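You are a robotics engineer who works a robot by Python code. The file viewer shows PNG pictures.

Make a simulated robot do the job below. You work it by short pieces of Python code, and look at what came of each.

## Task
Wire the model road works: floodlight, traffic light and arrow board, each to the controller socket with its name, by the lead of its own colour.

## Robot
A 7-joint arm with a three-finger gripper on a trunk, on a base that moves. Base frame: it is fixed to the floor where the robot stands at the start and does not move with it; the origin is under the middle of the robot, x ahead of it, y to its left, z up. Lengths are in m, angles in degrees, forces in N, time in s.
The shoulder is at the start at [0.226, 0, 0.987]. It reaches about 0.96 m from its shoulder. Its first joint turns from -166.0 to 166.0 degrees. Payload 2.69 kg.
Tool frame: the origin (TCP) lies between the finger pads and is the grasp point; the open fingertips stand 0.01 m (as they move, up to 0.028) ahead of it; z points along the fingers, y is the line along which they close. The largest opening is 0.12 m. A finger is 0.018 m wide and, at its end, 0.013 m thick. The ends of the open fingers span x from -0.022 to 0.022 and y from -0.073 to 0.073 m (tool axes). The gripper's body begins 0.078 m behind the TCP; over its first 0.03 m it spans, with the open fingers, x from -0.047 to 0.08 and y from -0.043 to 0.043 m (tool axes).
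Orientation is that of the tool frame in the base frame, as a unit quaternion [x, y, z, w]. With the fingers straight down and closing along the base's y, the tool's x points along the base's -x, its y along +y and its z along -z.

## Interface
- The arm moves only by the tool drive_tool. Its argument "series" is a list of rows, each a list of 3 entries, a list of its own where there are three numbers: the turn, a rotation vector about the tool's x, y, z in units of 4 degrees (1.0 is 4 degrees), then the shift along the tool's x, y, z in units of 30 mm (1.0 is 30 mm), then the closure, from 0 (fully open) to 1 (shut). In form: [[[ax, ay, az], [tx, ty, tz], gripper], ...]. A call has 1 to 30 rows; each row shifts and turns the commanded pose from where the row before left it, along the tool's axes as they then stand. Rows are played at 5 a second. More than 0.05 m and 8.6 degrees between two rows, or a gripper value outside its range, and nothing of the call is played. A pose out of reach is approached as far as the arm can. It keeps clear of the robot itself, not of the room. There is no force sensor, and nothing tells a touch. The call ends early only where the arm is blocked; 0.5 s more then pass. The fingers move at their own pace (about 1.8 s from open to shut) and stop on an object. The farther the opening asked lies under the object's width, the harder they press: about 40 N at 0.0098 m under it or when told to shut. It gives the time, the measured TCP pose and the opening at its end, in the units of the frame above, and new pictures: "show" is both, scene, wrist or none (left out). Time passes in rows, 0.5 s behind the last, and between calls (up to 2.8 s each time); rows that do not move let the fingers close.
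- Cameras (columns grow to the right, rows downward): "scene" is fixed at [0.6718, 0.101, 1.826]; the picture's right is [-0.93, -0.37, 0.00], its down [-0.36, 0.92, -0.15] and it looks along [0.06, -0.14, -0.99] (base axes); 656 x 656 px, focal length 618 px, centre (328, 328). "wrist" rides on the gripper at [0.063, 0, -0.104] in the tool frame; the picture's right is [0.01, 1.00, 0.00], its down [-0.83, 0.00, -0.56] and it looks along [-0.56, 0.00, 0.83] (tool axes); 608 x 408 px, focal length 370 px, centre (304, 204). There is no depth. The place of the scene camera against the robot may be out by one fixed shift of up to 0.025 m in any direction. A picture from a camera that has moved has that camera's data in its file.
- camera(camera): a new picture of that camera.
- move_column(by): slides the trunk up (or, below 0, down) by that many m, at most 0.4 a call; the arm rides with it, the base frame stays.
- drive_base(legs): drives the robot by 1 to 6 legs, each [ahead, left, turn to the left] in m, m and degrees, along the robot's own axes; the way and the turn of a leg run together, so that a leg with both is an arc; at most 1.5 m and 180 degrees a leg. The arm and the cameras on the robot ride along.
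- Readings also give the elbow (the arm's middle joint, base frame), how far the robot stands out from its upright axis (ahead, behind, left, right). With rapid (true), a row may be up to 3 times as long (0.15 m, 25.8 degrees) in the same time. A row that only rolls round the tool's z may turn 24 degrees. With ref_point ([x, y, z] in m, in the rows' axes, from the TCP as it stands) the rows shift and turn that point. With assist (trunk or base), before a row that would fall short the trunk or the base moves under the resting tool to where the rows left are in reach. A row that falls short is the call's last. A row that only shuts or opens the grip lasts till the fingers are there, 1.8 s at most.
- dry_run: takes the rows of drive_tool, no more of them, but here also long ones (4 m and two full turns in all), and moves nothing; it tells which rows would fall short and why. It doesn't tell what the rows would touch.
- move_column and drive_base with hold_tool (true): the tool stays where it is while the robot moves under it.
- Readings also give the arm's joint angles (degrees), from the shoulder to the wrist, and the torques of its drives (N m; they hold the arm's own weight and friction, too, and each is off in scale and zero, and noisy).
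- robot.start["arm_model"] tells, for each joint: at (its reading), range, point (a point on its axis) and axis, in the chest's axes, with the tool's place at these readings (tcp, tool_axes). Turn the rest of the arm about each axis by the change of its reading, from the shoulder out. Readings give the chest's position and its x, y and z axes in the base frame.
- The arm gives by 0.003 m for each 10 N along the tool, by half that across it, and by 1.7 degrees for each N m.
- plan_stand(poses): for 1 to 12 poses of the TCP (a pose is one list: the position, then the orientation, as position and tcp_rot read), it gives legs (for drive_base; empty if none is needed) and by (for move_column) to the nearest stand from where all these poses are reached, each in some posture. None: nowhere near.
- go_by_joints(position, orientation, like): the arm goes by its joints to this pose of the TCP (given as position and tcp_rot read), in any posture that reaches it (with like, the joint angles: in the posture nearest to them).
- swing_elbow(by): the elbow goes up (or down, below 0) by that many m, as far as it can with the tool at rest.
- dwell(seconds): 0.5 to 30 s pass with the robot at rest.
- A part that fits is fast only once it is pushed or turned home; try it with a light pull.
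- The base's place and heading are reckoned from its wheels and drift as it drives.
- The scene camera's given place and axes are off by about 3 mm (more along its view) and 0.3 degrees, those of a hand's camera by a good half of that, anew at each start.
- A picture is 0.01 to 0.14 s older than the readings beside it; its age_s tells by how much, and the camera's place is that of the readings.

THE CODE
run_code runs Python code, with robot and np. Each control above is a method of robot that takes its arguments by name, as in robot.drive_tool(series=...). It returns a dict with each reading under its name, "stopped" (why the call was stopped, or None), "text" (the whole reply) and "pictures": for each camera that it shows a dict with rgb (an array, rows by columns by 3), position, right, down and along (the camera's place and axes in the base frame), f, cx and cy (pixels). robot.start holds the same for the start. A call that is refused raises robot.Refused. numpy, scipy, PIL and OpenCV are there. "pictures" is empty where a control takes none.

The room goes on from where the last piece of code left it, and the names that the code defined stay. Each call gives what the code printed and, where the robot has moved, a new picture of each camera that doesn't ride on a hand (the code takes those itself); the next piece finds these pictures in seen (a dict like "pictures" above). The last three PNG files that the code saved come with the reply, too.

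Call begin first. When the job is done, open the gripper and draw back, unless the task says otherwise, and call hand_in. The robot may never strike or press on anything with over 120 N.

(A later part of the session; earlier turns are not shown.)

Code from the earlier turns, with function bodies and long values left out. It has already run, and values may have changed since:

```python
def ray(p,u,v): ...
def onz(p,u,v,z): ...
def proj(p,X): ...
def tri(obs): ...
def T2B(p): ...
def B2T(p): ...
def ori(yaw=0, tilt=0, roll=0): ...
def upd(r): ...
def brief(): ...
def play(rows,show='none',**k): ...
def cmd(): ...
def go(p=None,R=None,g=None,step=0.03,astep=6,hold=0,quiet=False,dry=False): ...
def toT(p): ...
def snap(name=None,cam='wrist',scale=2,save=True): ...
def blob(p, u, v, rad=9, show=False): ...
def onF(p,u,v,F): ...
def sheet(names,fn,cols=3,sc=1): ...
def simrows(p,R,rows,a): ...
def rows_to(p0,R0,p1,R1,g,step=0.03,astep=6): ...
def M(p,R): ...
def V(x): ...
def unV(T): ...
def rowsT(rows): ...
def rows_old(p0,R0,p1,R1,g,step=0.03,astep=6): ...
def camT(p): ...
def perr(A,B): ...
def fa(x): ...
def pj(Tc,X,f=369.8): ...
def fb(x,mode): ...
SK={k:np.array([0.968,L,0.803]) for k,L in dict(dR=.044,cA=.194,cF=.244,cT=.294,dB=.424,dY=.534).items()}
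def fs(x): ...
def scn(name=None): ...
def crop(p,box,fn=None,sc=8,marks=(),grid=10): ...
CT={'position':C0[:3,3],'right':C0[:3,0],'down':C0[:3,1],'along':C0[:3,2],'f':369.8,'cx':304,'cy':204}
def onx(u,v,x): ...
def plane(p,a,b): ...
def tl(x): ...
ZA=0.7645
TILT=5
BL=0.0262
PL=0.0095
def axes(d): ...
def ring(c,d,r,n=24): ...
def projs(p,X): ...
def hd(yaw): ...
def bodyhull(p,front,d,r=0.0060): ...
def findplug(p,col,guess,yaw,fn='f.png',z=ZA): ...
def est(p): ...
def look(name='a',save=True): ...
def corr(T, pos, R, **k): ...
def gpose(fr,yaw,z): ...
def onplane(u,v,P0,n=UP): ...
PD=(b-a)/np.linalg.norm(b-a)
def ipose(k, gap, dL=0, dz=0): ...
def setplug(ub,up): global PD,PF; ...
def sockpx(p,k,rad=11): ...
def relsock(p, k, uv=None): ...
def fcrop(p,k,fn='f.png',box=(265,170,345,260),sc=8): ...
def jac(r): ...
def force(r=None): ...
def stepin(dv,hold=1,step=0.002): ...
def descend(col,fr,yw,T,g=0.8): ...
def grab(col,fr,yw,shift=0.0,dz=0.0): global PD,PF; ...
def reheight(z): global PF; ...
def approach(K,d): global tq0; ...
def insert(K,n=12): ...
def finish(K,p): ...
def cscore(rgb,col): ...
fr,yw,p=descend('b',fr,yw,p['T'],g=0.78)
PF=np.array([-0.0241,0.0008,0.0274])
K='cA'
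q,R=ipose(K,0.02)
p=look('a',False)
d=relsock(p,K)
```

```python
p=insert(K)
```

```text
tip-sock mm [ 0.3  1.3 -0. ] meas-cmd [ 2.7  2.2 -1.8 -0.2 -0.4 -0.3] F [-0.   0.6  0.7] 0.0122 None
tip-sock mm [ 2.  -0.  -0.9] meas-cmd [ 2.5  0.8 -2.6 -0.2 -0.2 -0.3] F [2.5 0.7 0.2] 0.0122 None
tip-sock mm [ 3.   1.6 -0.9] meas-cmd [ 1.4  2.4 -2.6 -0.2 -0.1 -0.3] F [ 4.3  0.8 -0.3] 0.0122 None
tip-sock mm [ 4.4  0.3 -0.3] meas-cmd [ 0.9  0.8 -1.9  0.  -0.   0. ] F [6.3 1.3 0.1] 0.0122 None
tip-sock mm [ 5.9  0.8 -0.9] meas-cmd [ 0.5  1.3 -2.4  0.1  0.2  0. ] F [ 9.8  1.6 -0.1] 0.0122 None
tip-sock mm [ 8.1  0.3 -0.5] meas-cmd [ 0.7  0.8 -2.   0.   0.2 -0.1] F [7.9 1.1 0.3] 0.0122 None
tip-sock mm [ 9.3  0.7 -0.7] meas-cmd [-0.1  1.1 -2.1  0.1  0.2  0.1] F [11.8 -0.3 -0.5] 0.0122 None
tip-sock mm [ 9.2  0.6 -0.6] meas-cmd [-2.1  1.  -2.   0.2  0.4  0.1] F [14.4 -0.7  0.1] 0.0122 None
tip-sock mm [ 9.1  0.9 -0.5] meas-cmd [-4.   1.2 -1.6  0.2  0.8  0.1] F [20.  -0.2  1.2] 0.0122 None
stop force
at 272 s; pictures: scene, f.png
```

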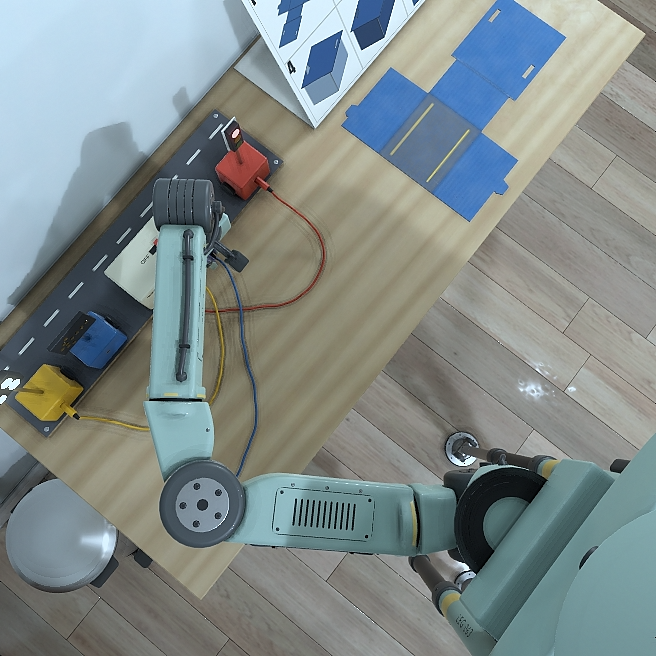

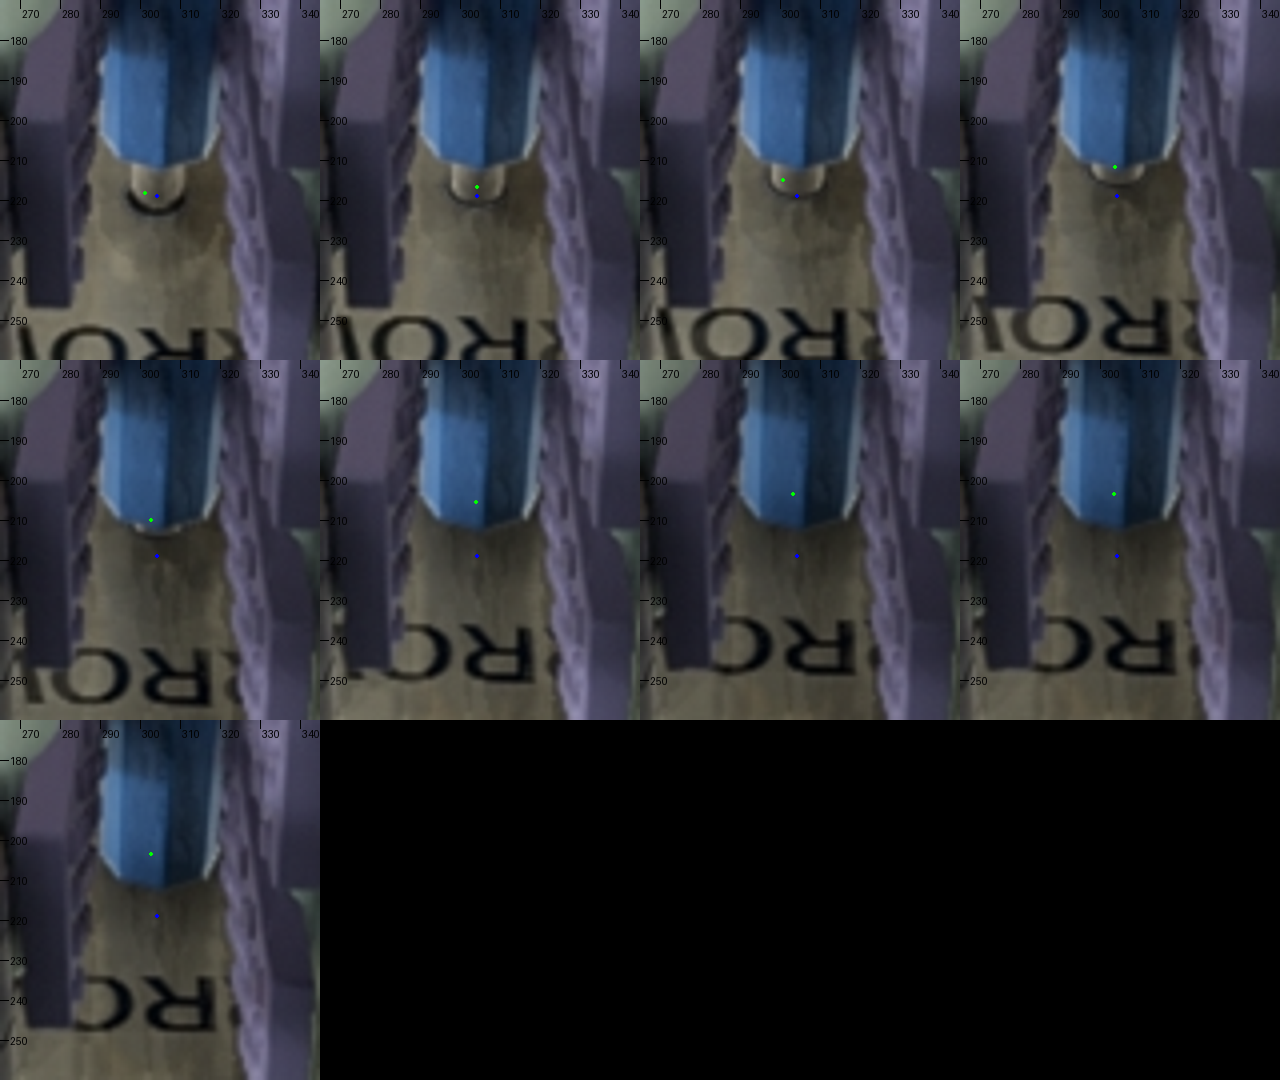

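```python
p=finish(K,p)
go([0.83,0.25,0.90],ori(15,TILT),quiet=True)
go([0.69,0.48,0.86],ori(80,TILT),g=0.6,hold=3)
p=look('b')
```

```text
tip-sock mm [ 9.6  1.1 -0.7] meas-cmd [ 2.8  1.5 -2.5  0.2 -0.3  0.2] F [ 1.4 -0.1  0.8] 0.0122 None
tip-sock mm [ 9.6  1.1 -0.7] meas-cmd [ 4.   1.5 -2.5  0.2 -0.4  0.2] F [-0.4 -0.2  1.1] 0.0122 None
tip-sock mm [ 9.6  1.1 -0.7] meas-cmd [ 5.2  1.4 -2.5  0.2 -0.4  0.3] F [-2.5 -1.2  2.2] 0.0122 None
tip-sock mm [ 9.3  0.9 -1.3] meas-cmd [-2.9  1.2 -2.4  0.3  0.7  0.2] F [17.2 -2.   1.9] 0.0122 None
tip-sock mm [ 9.9  0.6 -0.8] meas-cmd [ 2.6  0.9 -2.4  0.2 -0.1  0.1] F [ 6.1 -0.2 -0.2] 0.0122 None
t 280.8 p [0.9143 0.1911 0.8772] yaw 1.7 z [ 0.0936 -0.0027 -0.9956] w 0.0259 q [-44.7, 105.6, 86.0, 98.0, -101.7, -88.6, -56.3] stop None
t 285.0 p [0.691  0.4794 0.8556] yaw 80.4 z [ 0.0127  0.0872 -0.9961] w 0.0482 q [-101.9, 108.7, 81.7, 127.3, -104.9, -86.5, -107.0] stop None
at 285 s; pictures: scene, f.png, a.png, b.png
```

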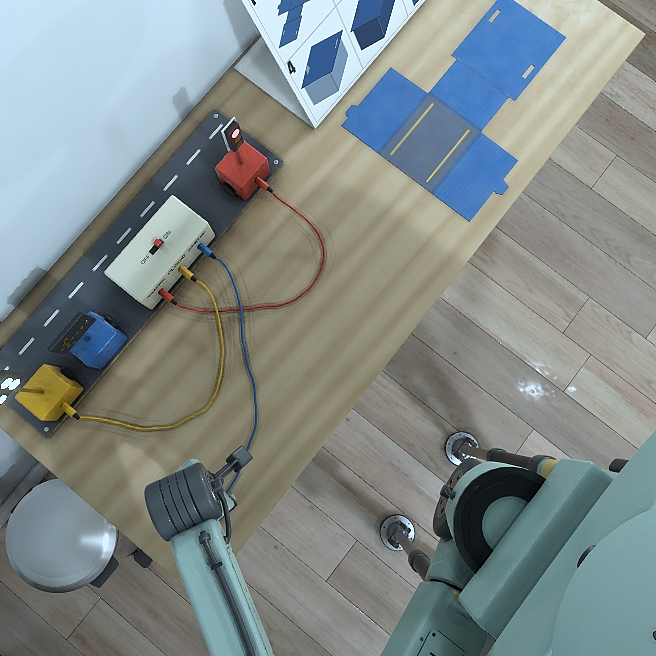

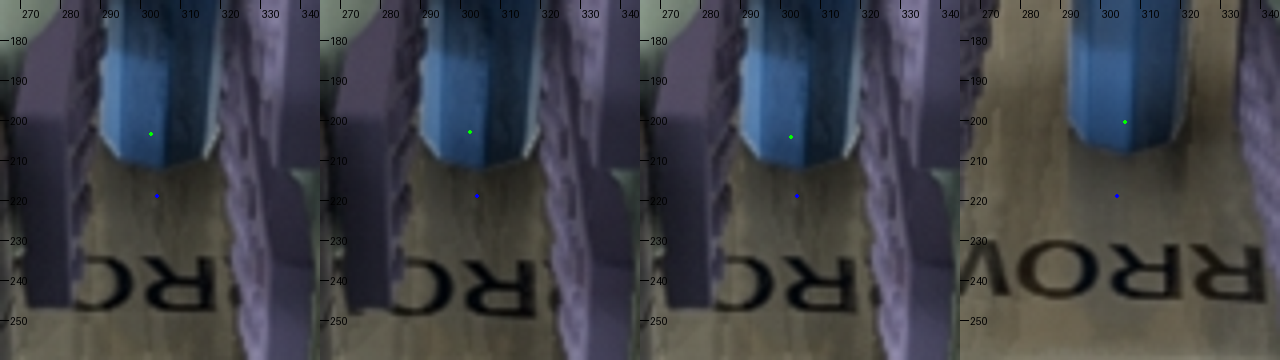

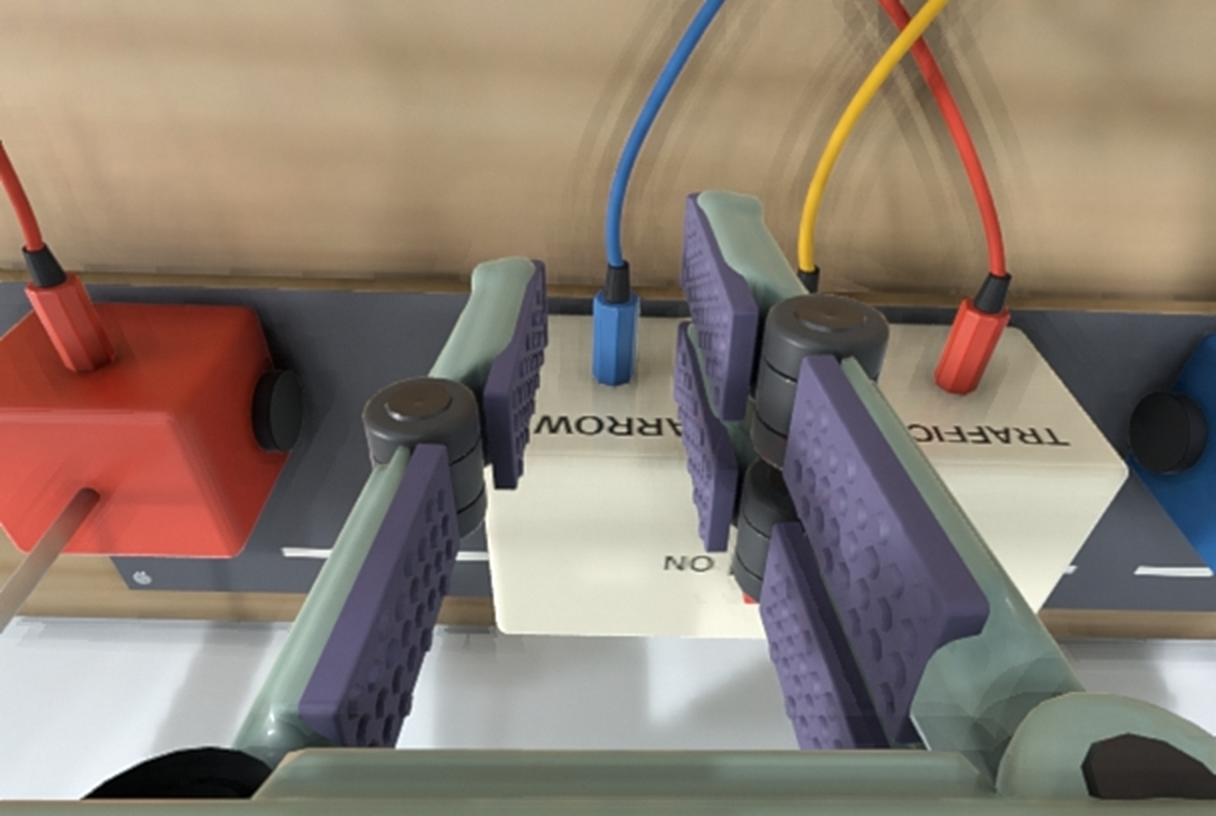

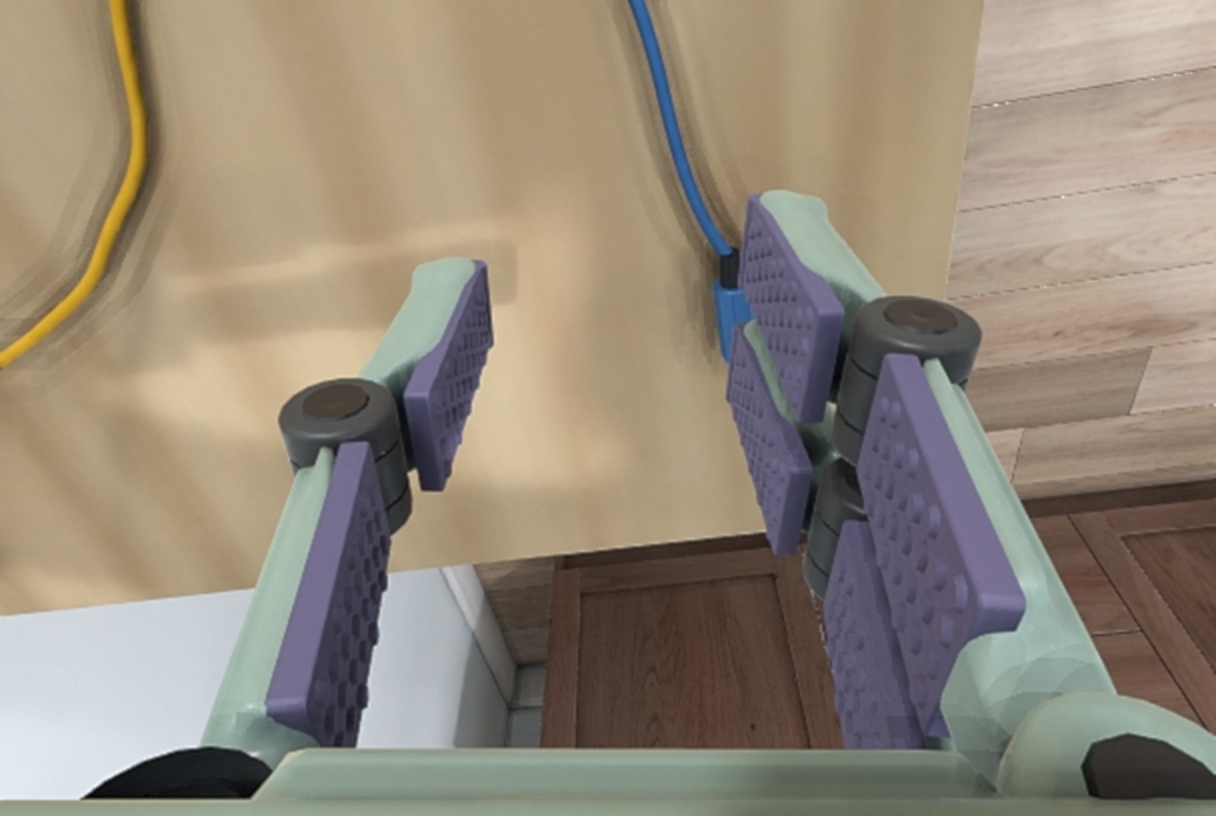

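```python
c=onz(p,738/2,320/2,ZA); print(c)
go(*gpose(c+hd(93)*BL/2,93,0.82),g=0.72,hold=3)
p=look('a',False); fr,yw=findplug(p,'b',c,93,fn=None)
go(*gpose(fr,yw,0.815),hold=3)
p=look('a'); fr,yw=findplug(p,'b',c,yw)
```

```text
[0.6605 0.5329 0.7645]
t 286.3 p [0.6637 0.5207 0.8164] yaw 92.9 z [-0.0048  0.0838 -0.9965] w 0.034 q [-107.5, 106.4, 88.0, 127.5, -99.8, -83.5, -113.4] stop None
plug front [0.6597 0.5453 0.7645] yaw 92.2 r 0.0058 med res 0.10
t 287.2 p [0.6639 0.5205 0.8128] yaw 92.5 z [-0.0033  0.0855 -0.9963] w 0.034 q [-107.4, 106.1, 88.6, 127.7, -99.1, -83.2, -113.1] stop None
plug front [0.6594 0.5446 0.7645] yaw 92.1 r 0.0058 med res 0.11
at 287 s; pictures: scene, a.png, f.png
```

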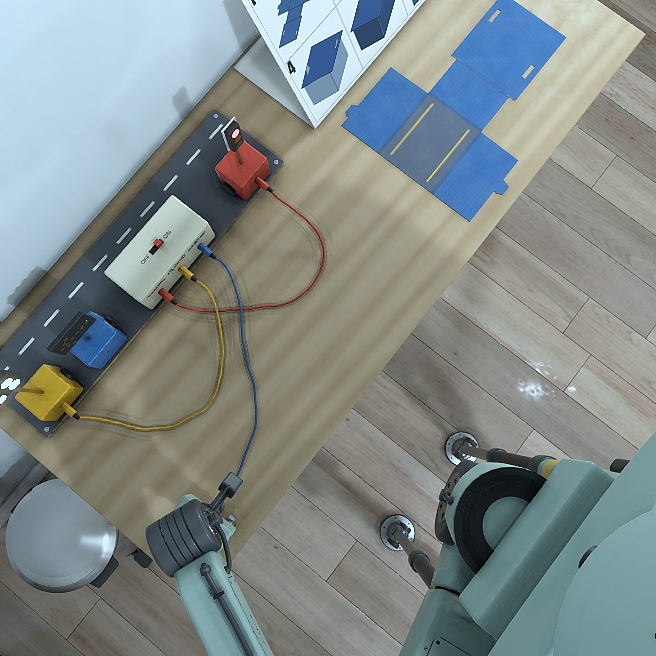

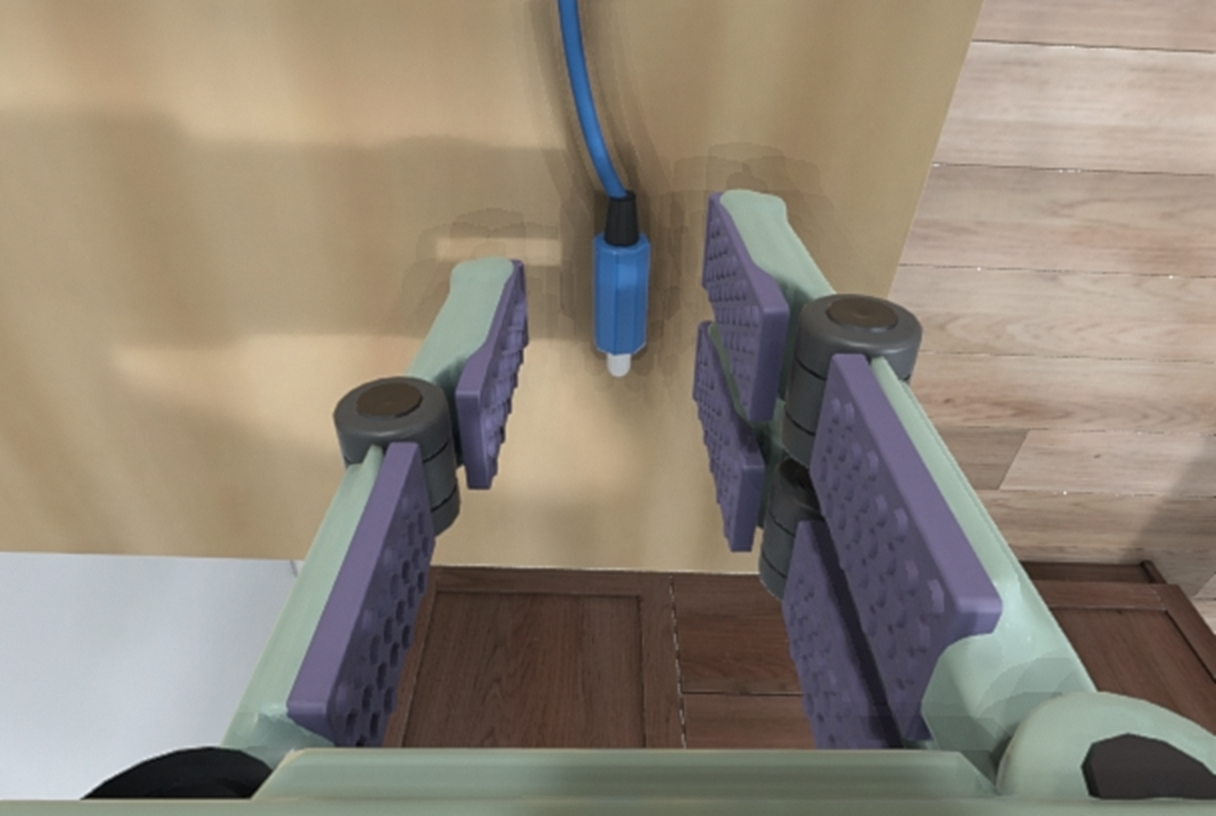

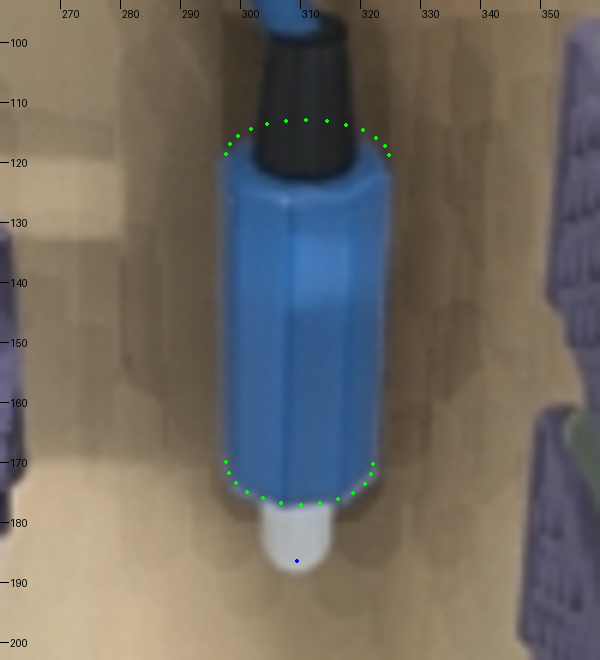

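```python
fr,yw,p=descend('b',fr,yw,p['T'],g=0.78)
crop(p,(255,90,355,230),'f.png',sc=6);
```

```text
plug front [0.6603 0.5455 0.7645] yaw 91.7 r 0.0057 med res 0.24
[0.6628 0.5196 0.7972] [0.6619 0.5198 0.7895]
plug front [0.6603 0.5437 0.7645] yaw 91.6 r 0.0057 med res 0.21
[0.6624 0.519  0.7898] [0.6619 0.518  0.7895]
plug front in tool [-0.0226  0.0013  0.0273] [-0.45, 12.02, -7.94, -1.79, 0.24, -0.46, 0.05]
at 290 s; pictures: scene, a.png, f.png
```

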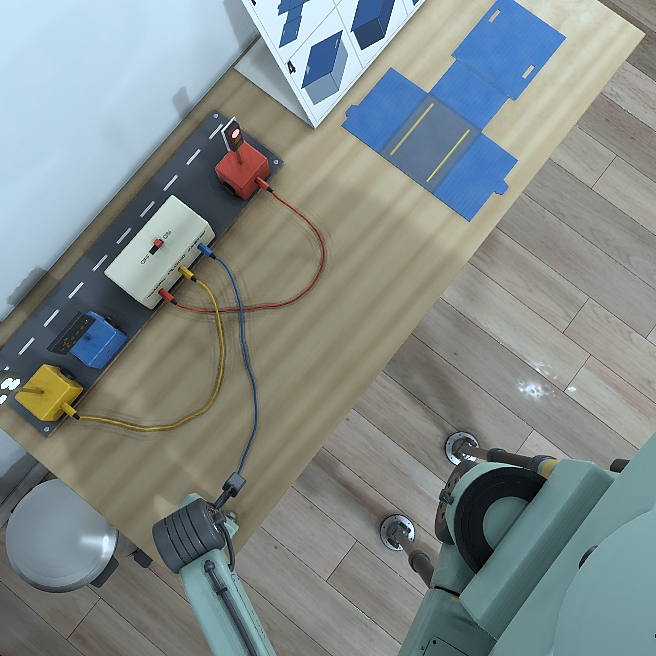

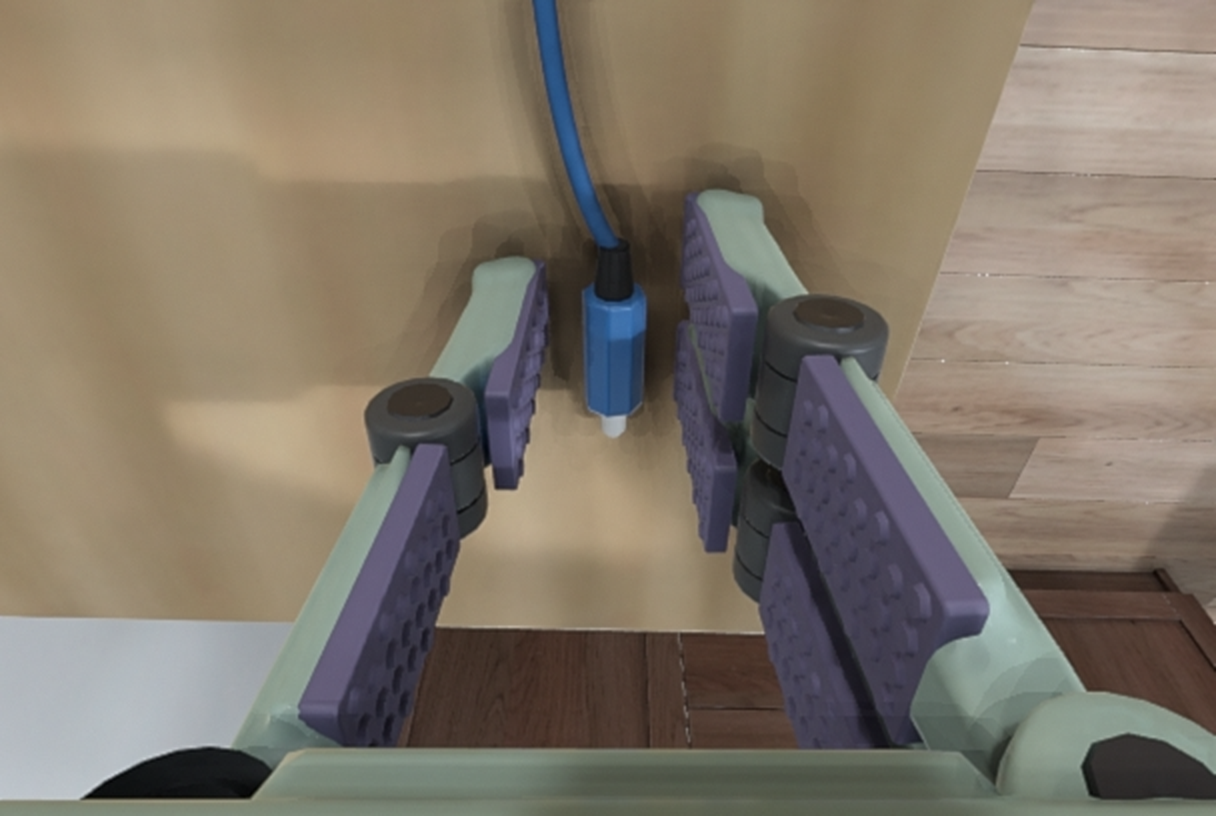

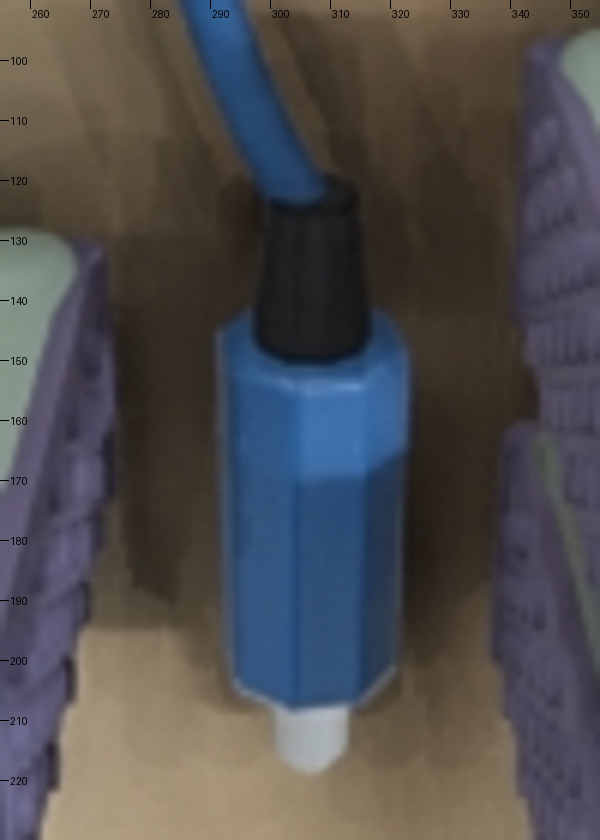

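```python
p=grab('b',fr,yw,shift=-0.0014,dz=-0.0002)
```

```text
t 292.3 p [0.662  0.5203 0.7884] yaw 92.1 z [ 0.0009  0.0876 -0.9962] w 0.0125 q [-107.2, 104.3, 91.5, 128.7, -95.6, -81.8, -113.7] stop None
plug front [0.6611 0.5457 0.7645] yaw 89.4 r 0.0054 med res 0.39
[0.6626 0.52   0.7897] [-0.0235  0.0007  0.0274] [-0.9952 -0.0447  0.0866]
t 293.8 p [0.6625 0.5164 0.8292] yaw 92.1 z [ 0.0009  0.0876 -0.9962] w 0.0125 q [-108.0, 106.9, 86.1, 128.3, -101.0, -84.3, -112.9] stop None
at 294 s; pictures: scene, f.png
```

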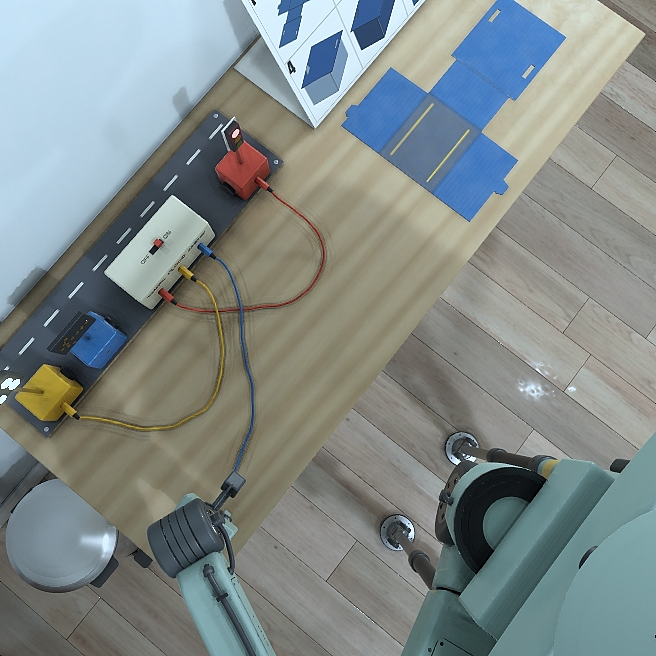

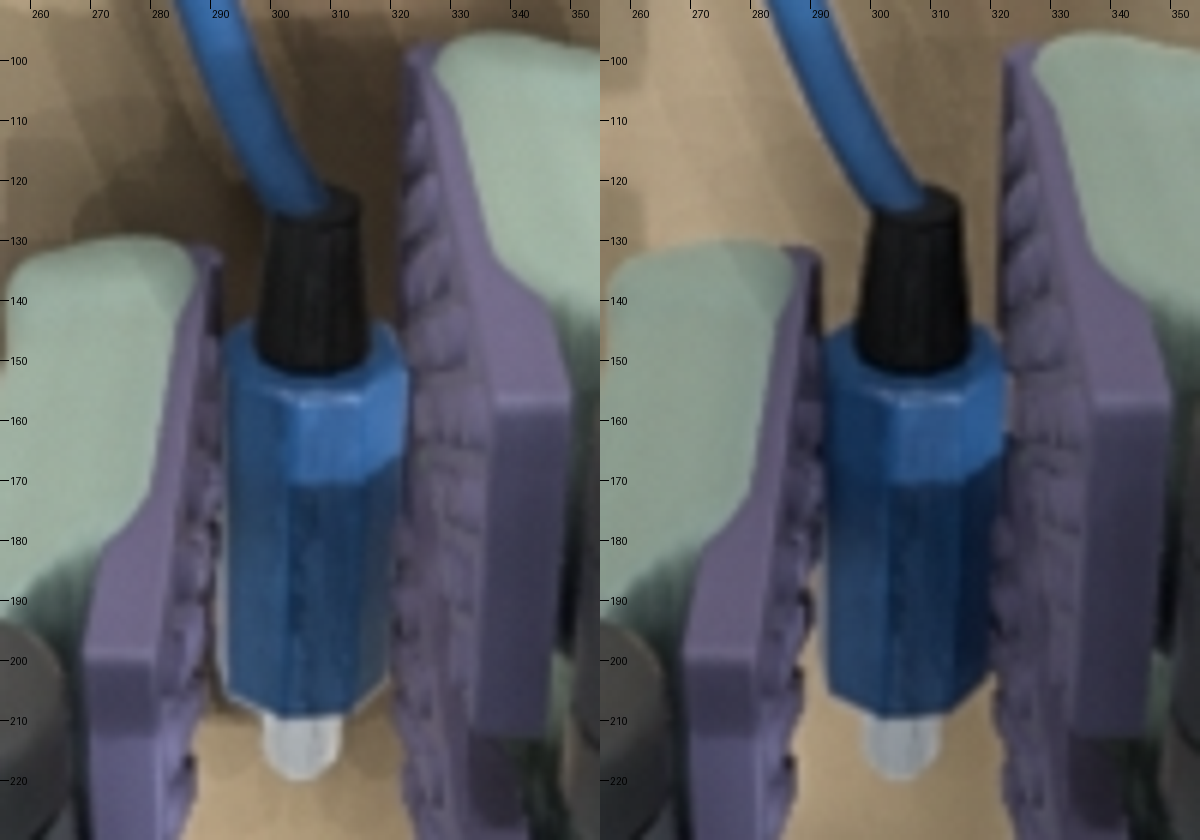

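```python
PF=np.array([-0.0229,0.0008,0.0273]); setplug(307.3,305.1)
K='dB'
def ipose(k,gap,dL=0,dz=0,extra=0.0):
    yaw=-np.degrees(np.arctan2(PD[1],-PD[0])); R=ori(yaw,TILT+extra)
    return SK[k]+[-gap,dL,dz]-R@(PF+PD*PL),R
go([0.73,0.47,0.89],ori(60,TILT),step=0.015,astep=5,quiet=True)
go([0.88,0.424,0.87],ori(0,TILT),step=0.015,astep=5,quiet=True)
q,R=ipose(K,0.022,extra=0.8); go(q,R,step=0.01,hold=3)
p=look('a'); crop(p,(255,110,355,270),'f.png',sc=6,marks=[proj(p,SK[K]),(*proj(CT,PF+PD*PL),(0,0,255))]); d=relsock(p,K)
```

```text
PF [-0.0229  0.0008  0.0273] PD [-0.9961 -0.0149  0.0871]
t 300.4 p [0.9164 0.4241 0.8247] yaw 1.1 z [ 0.1034 -0.0016 -0.9946] w 0.0125 q [-67.1, 97.9, 87.5, 94.2, -95.3, -86.6, -29.1] stop None
sock px [303.4001 247.3349] [13.125  9.625] pred [303.2431 245.8966] socket-tip mm [17.1555 -0.3063  2.083 ] plug dir [0.9999 0.0038 0.0168]
at 300 s; pictures: scene, a.png, f.png
```

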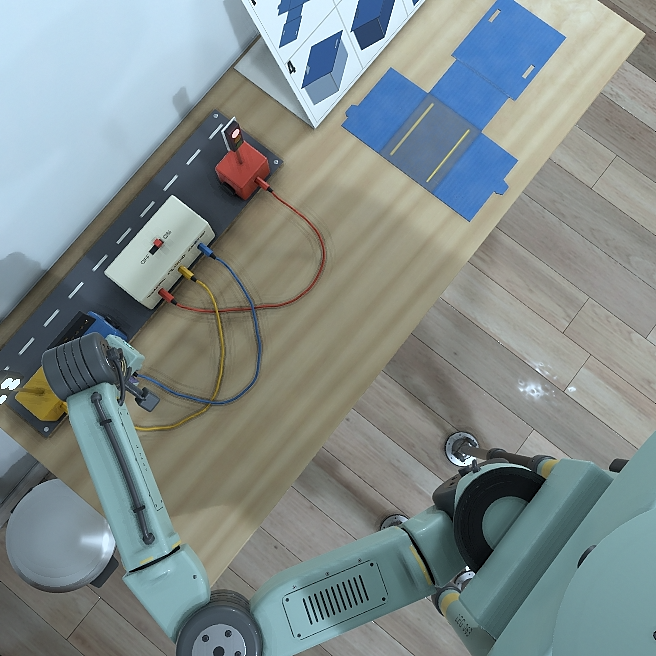

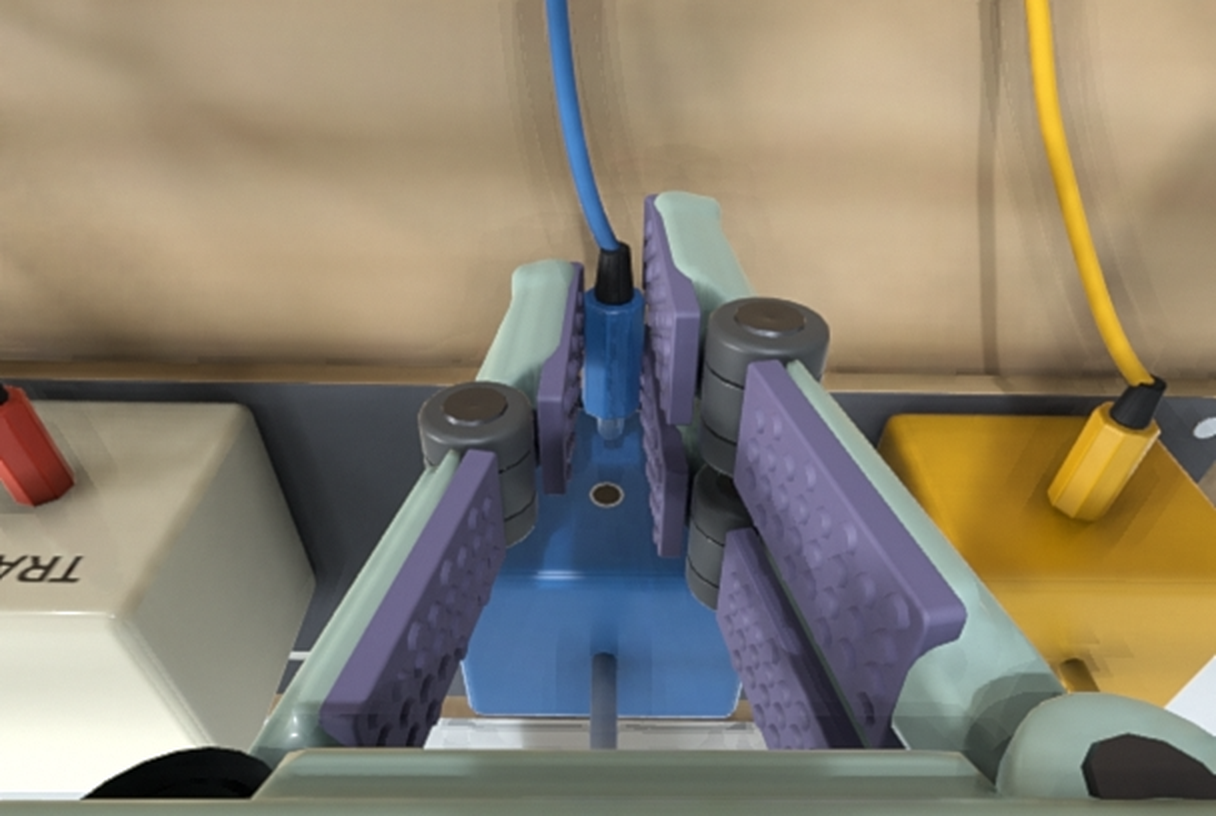

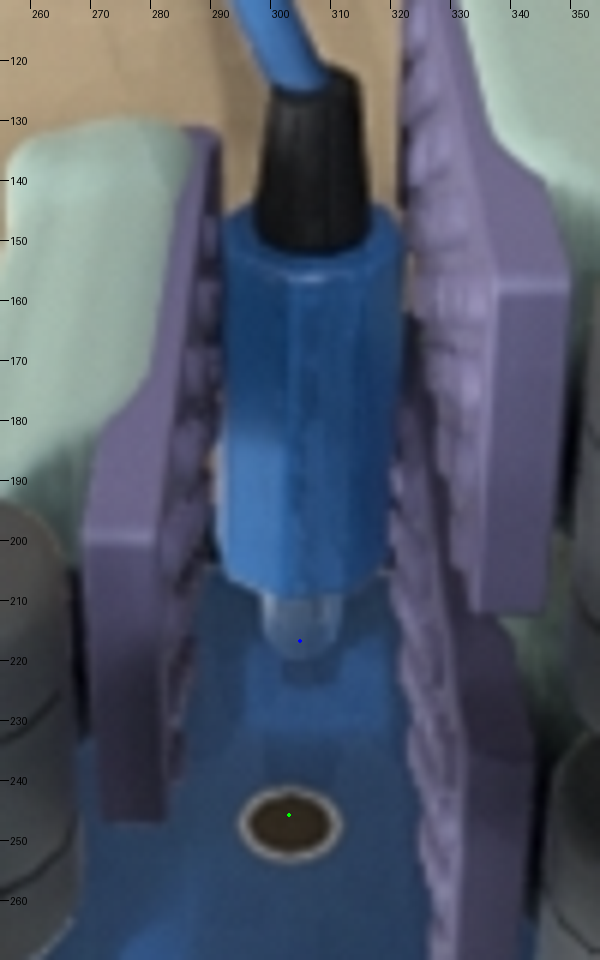

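```python
tgt=approach(K,d)
```

```text
sock px [304.9069 238.1129] [13.125  9.125] pred [304.888 237.48 ] socket-tip mm [11.7428  0.263   1.4205] plug dir [0.9999 0.004  0.0165]
sock px [305.7627 230.3425] [13.125  9.   ] pred [303.8328 230.8224] socket-tip mm [ 9.6762  0.5964 -1.5574] plug dir [0.9998 0.0039 0.0172]
sock px [301.0092 227.4425] [13.125  8.25 ] pred [299.6554 228.0081] socket-tip mm [ 7.2684 -1.6274 -0.8971] plug dir [0.9999 0.0043 0.016 ]
sock px [303.6393 223.2284] [13.375  8.   ] pred [302.465  224.3172] socket-tip mm [ 3.3628 -0.5172  0.4763] plug dir [0.9999 0.0036 0.0155]
targets [[-0.2924  0.5723  1.1426]
 [ 0.3838  1.1688 -0.4148]
 [ 0.8817 -0.6972 -0.6889]
 [-0.6823 -0.3103  0.2858]]
tip-sock mm [-3.1  0.7  1.8] meas-cmd [ 3.7  1.3 -0.6 -0.2 -0.1  0.2] F [-0.3  0.   0.8] 0.0125 None
tip-sock mm [-0.3  0.4  1.1] meas-cmd [ 4.4  1.  -1.3 -0.2 -0.1  0.2] F [ 0.3  0.4 -0.2] 0.0125 None
at 305 s; pictures: scene, f.png
```

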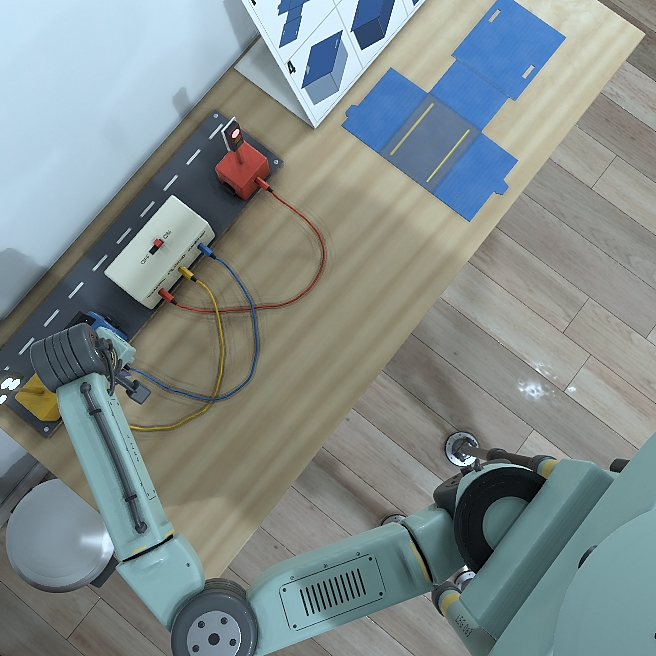

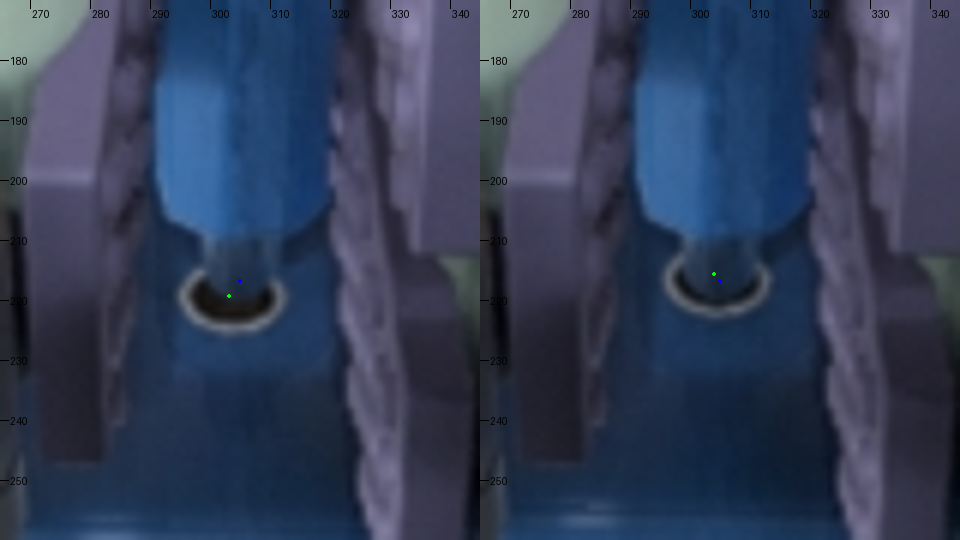

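```python
p=stepin([0.0005,0,-0.0008]); p=insert(K)
```

```text
tip-sock mm [-0.5  0.5  1.1] meas-cmd [ 3.8  1.1 -0.5 -0.2 -0.2  0.2] F [-0.1 -0.   0.2] 0.0125 None
tip-sock mm [ 1.2  0.1 -0.5] meas-cmd [ 3.5  0.7 -2.1 -0.2  0.   0.3] F [ 1.  -0.6  1.2] 0.0125 None
tip-sock mm [2.4 0.4 0.1] meas-cmd [ 2.7  1.  -1.4 -0.2  0.1  0.3] F [ 3.5 -0.1  0.1] 0.0125 None
tip-sock mm [3.8 1.  0.6] meas-cmd [ 2.2  1.6 -0.9 -0.2  0.1  0.1] F [4.5 0.6 0.3] 0.0125 None
tip-sock mm [ 4.8  0.7 -0.8] meas-cmd [ 1.2  1.3 -2.2 -0.2  0.3  0.2] F [7.5 0.  0.4] 0.0125 None
tip-sock mm [6.5 0.9 0.4] meas-cmd [ 1.   1.4 -0.8 -0.2  0.5  0.2] F [11.  -0.6  0. ] 0.0125 None
tip-sock mm [ 8.6  1.8 -0.7] meas-cmd [ 1.   2.3 -2.1 -0.1  0.2  0.3] F [ 8.1 -1.2 -1.3] 0.0125 None
tip-sock mm [10.4  1.1 -0.3] meas-cmd [ 0.9  1.6 -1.6 -0.1  0.4  0.3] F [12.4 -0.8 -0.3] 0.0125 None
tip-sock mm [10.4  0.2  0. ] meas-cmd [-1.   0.7 -1.  -0.2  0.8  0.3] F [17.2 -0.3  0.2] 0.0125 None
stop force
at 310 s; pictures: scene, f.png
```

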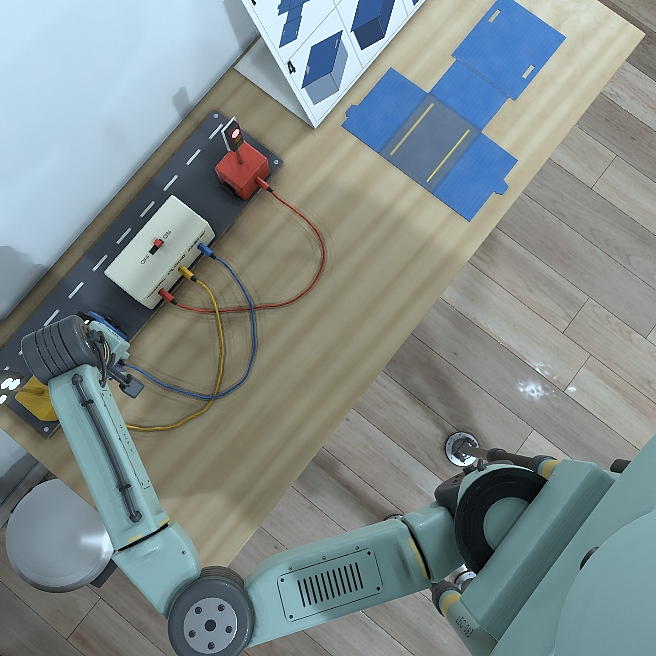

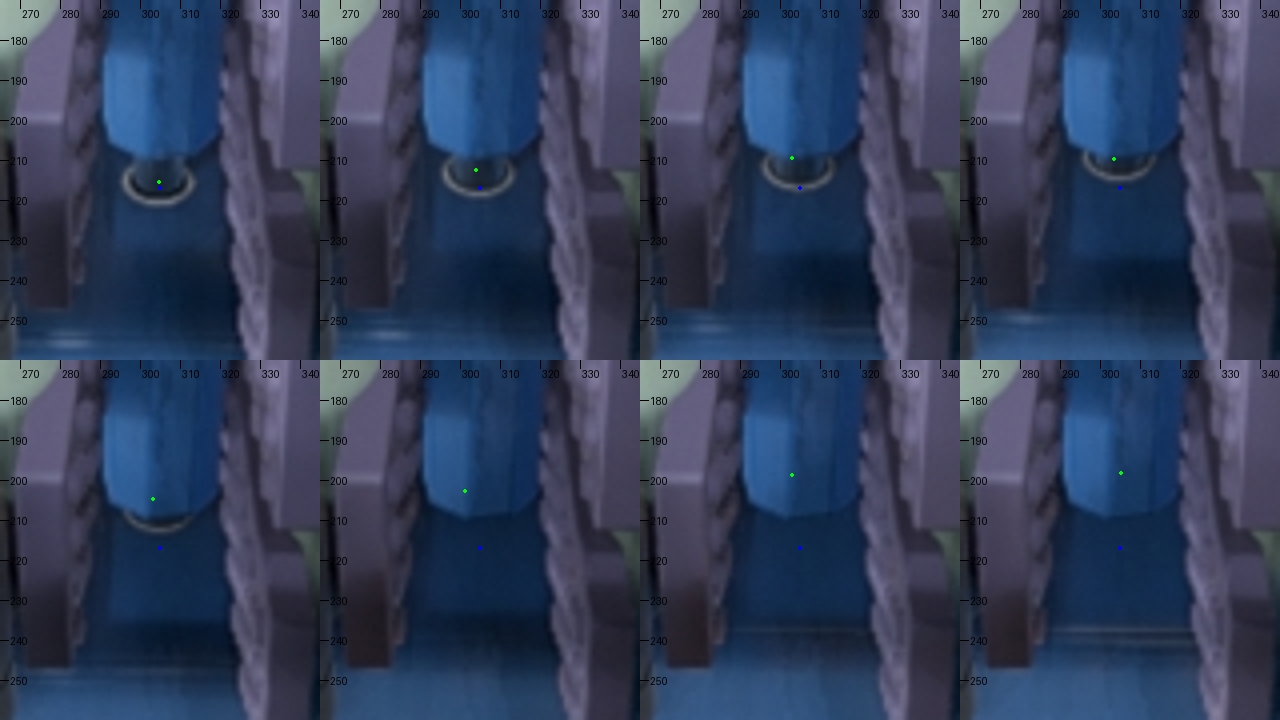

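```python
p=finish(K,p)
go([0.78,0.36,0.95],ori(0,30),g=0.0,hold=3)
p=look('b')
```

```text
tip-sock mm [10.6  0.4 -0.5] meas-cmd [ 4.9  0.8 -2.  -0.  -0.   0.3] F [ 3.5 -1.8 -0.8] 0.0125 None
tip-sock mm [11.2  0.2 -0.8] meas-cmd [ 6.5  0.7 -2.6 -0.1 -0.4  0.3] F [-2.1 -1.6 -1.3] 0.0125 None
tip-sock mm [10.1  0.8 -0.8] meas-cmd [ 6.5  1.2 -2.8 -0.1 -0.6  0.4] F [-6.1 -1.2  0.3] 0.0125 None
tip-sock mm [ 9.3  0.9 -0.3] meas-cmd [-1.1  1.4 -1.6 -0.2  0.5  0.3] F [11.8 -1.2  0.3] 0.0125 None
tip-sock mm [ 9.3  1.2 -0. ] meas-cmd [ 2.1  1.8 -1.5 -0.2  0.1  0.1] F [5.1 0.9 0.1] 0.0125 None
t 317.4 p [0.9121 0.4237 0.8765] yaw 1.0 z [ 0.1067  0.0029 -0.9943] w 0.0261 q [-67.3, 100.9, 83.2, 93.4, -98.2, -90.6, -28.8] stop None
t 319.3 p [0.7831 0.361  0.9478] yaw 0.4 z [ 0.5016  0.0053 -0.8651] w 0.1195 q [-91.6, 99.8, 63.5, 134.5, -93.5, -80.9, -48.2] stop None
at 319 s; pictures: scene, f.png, a.png, b.png
```

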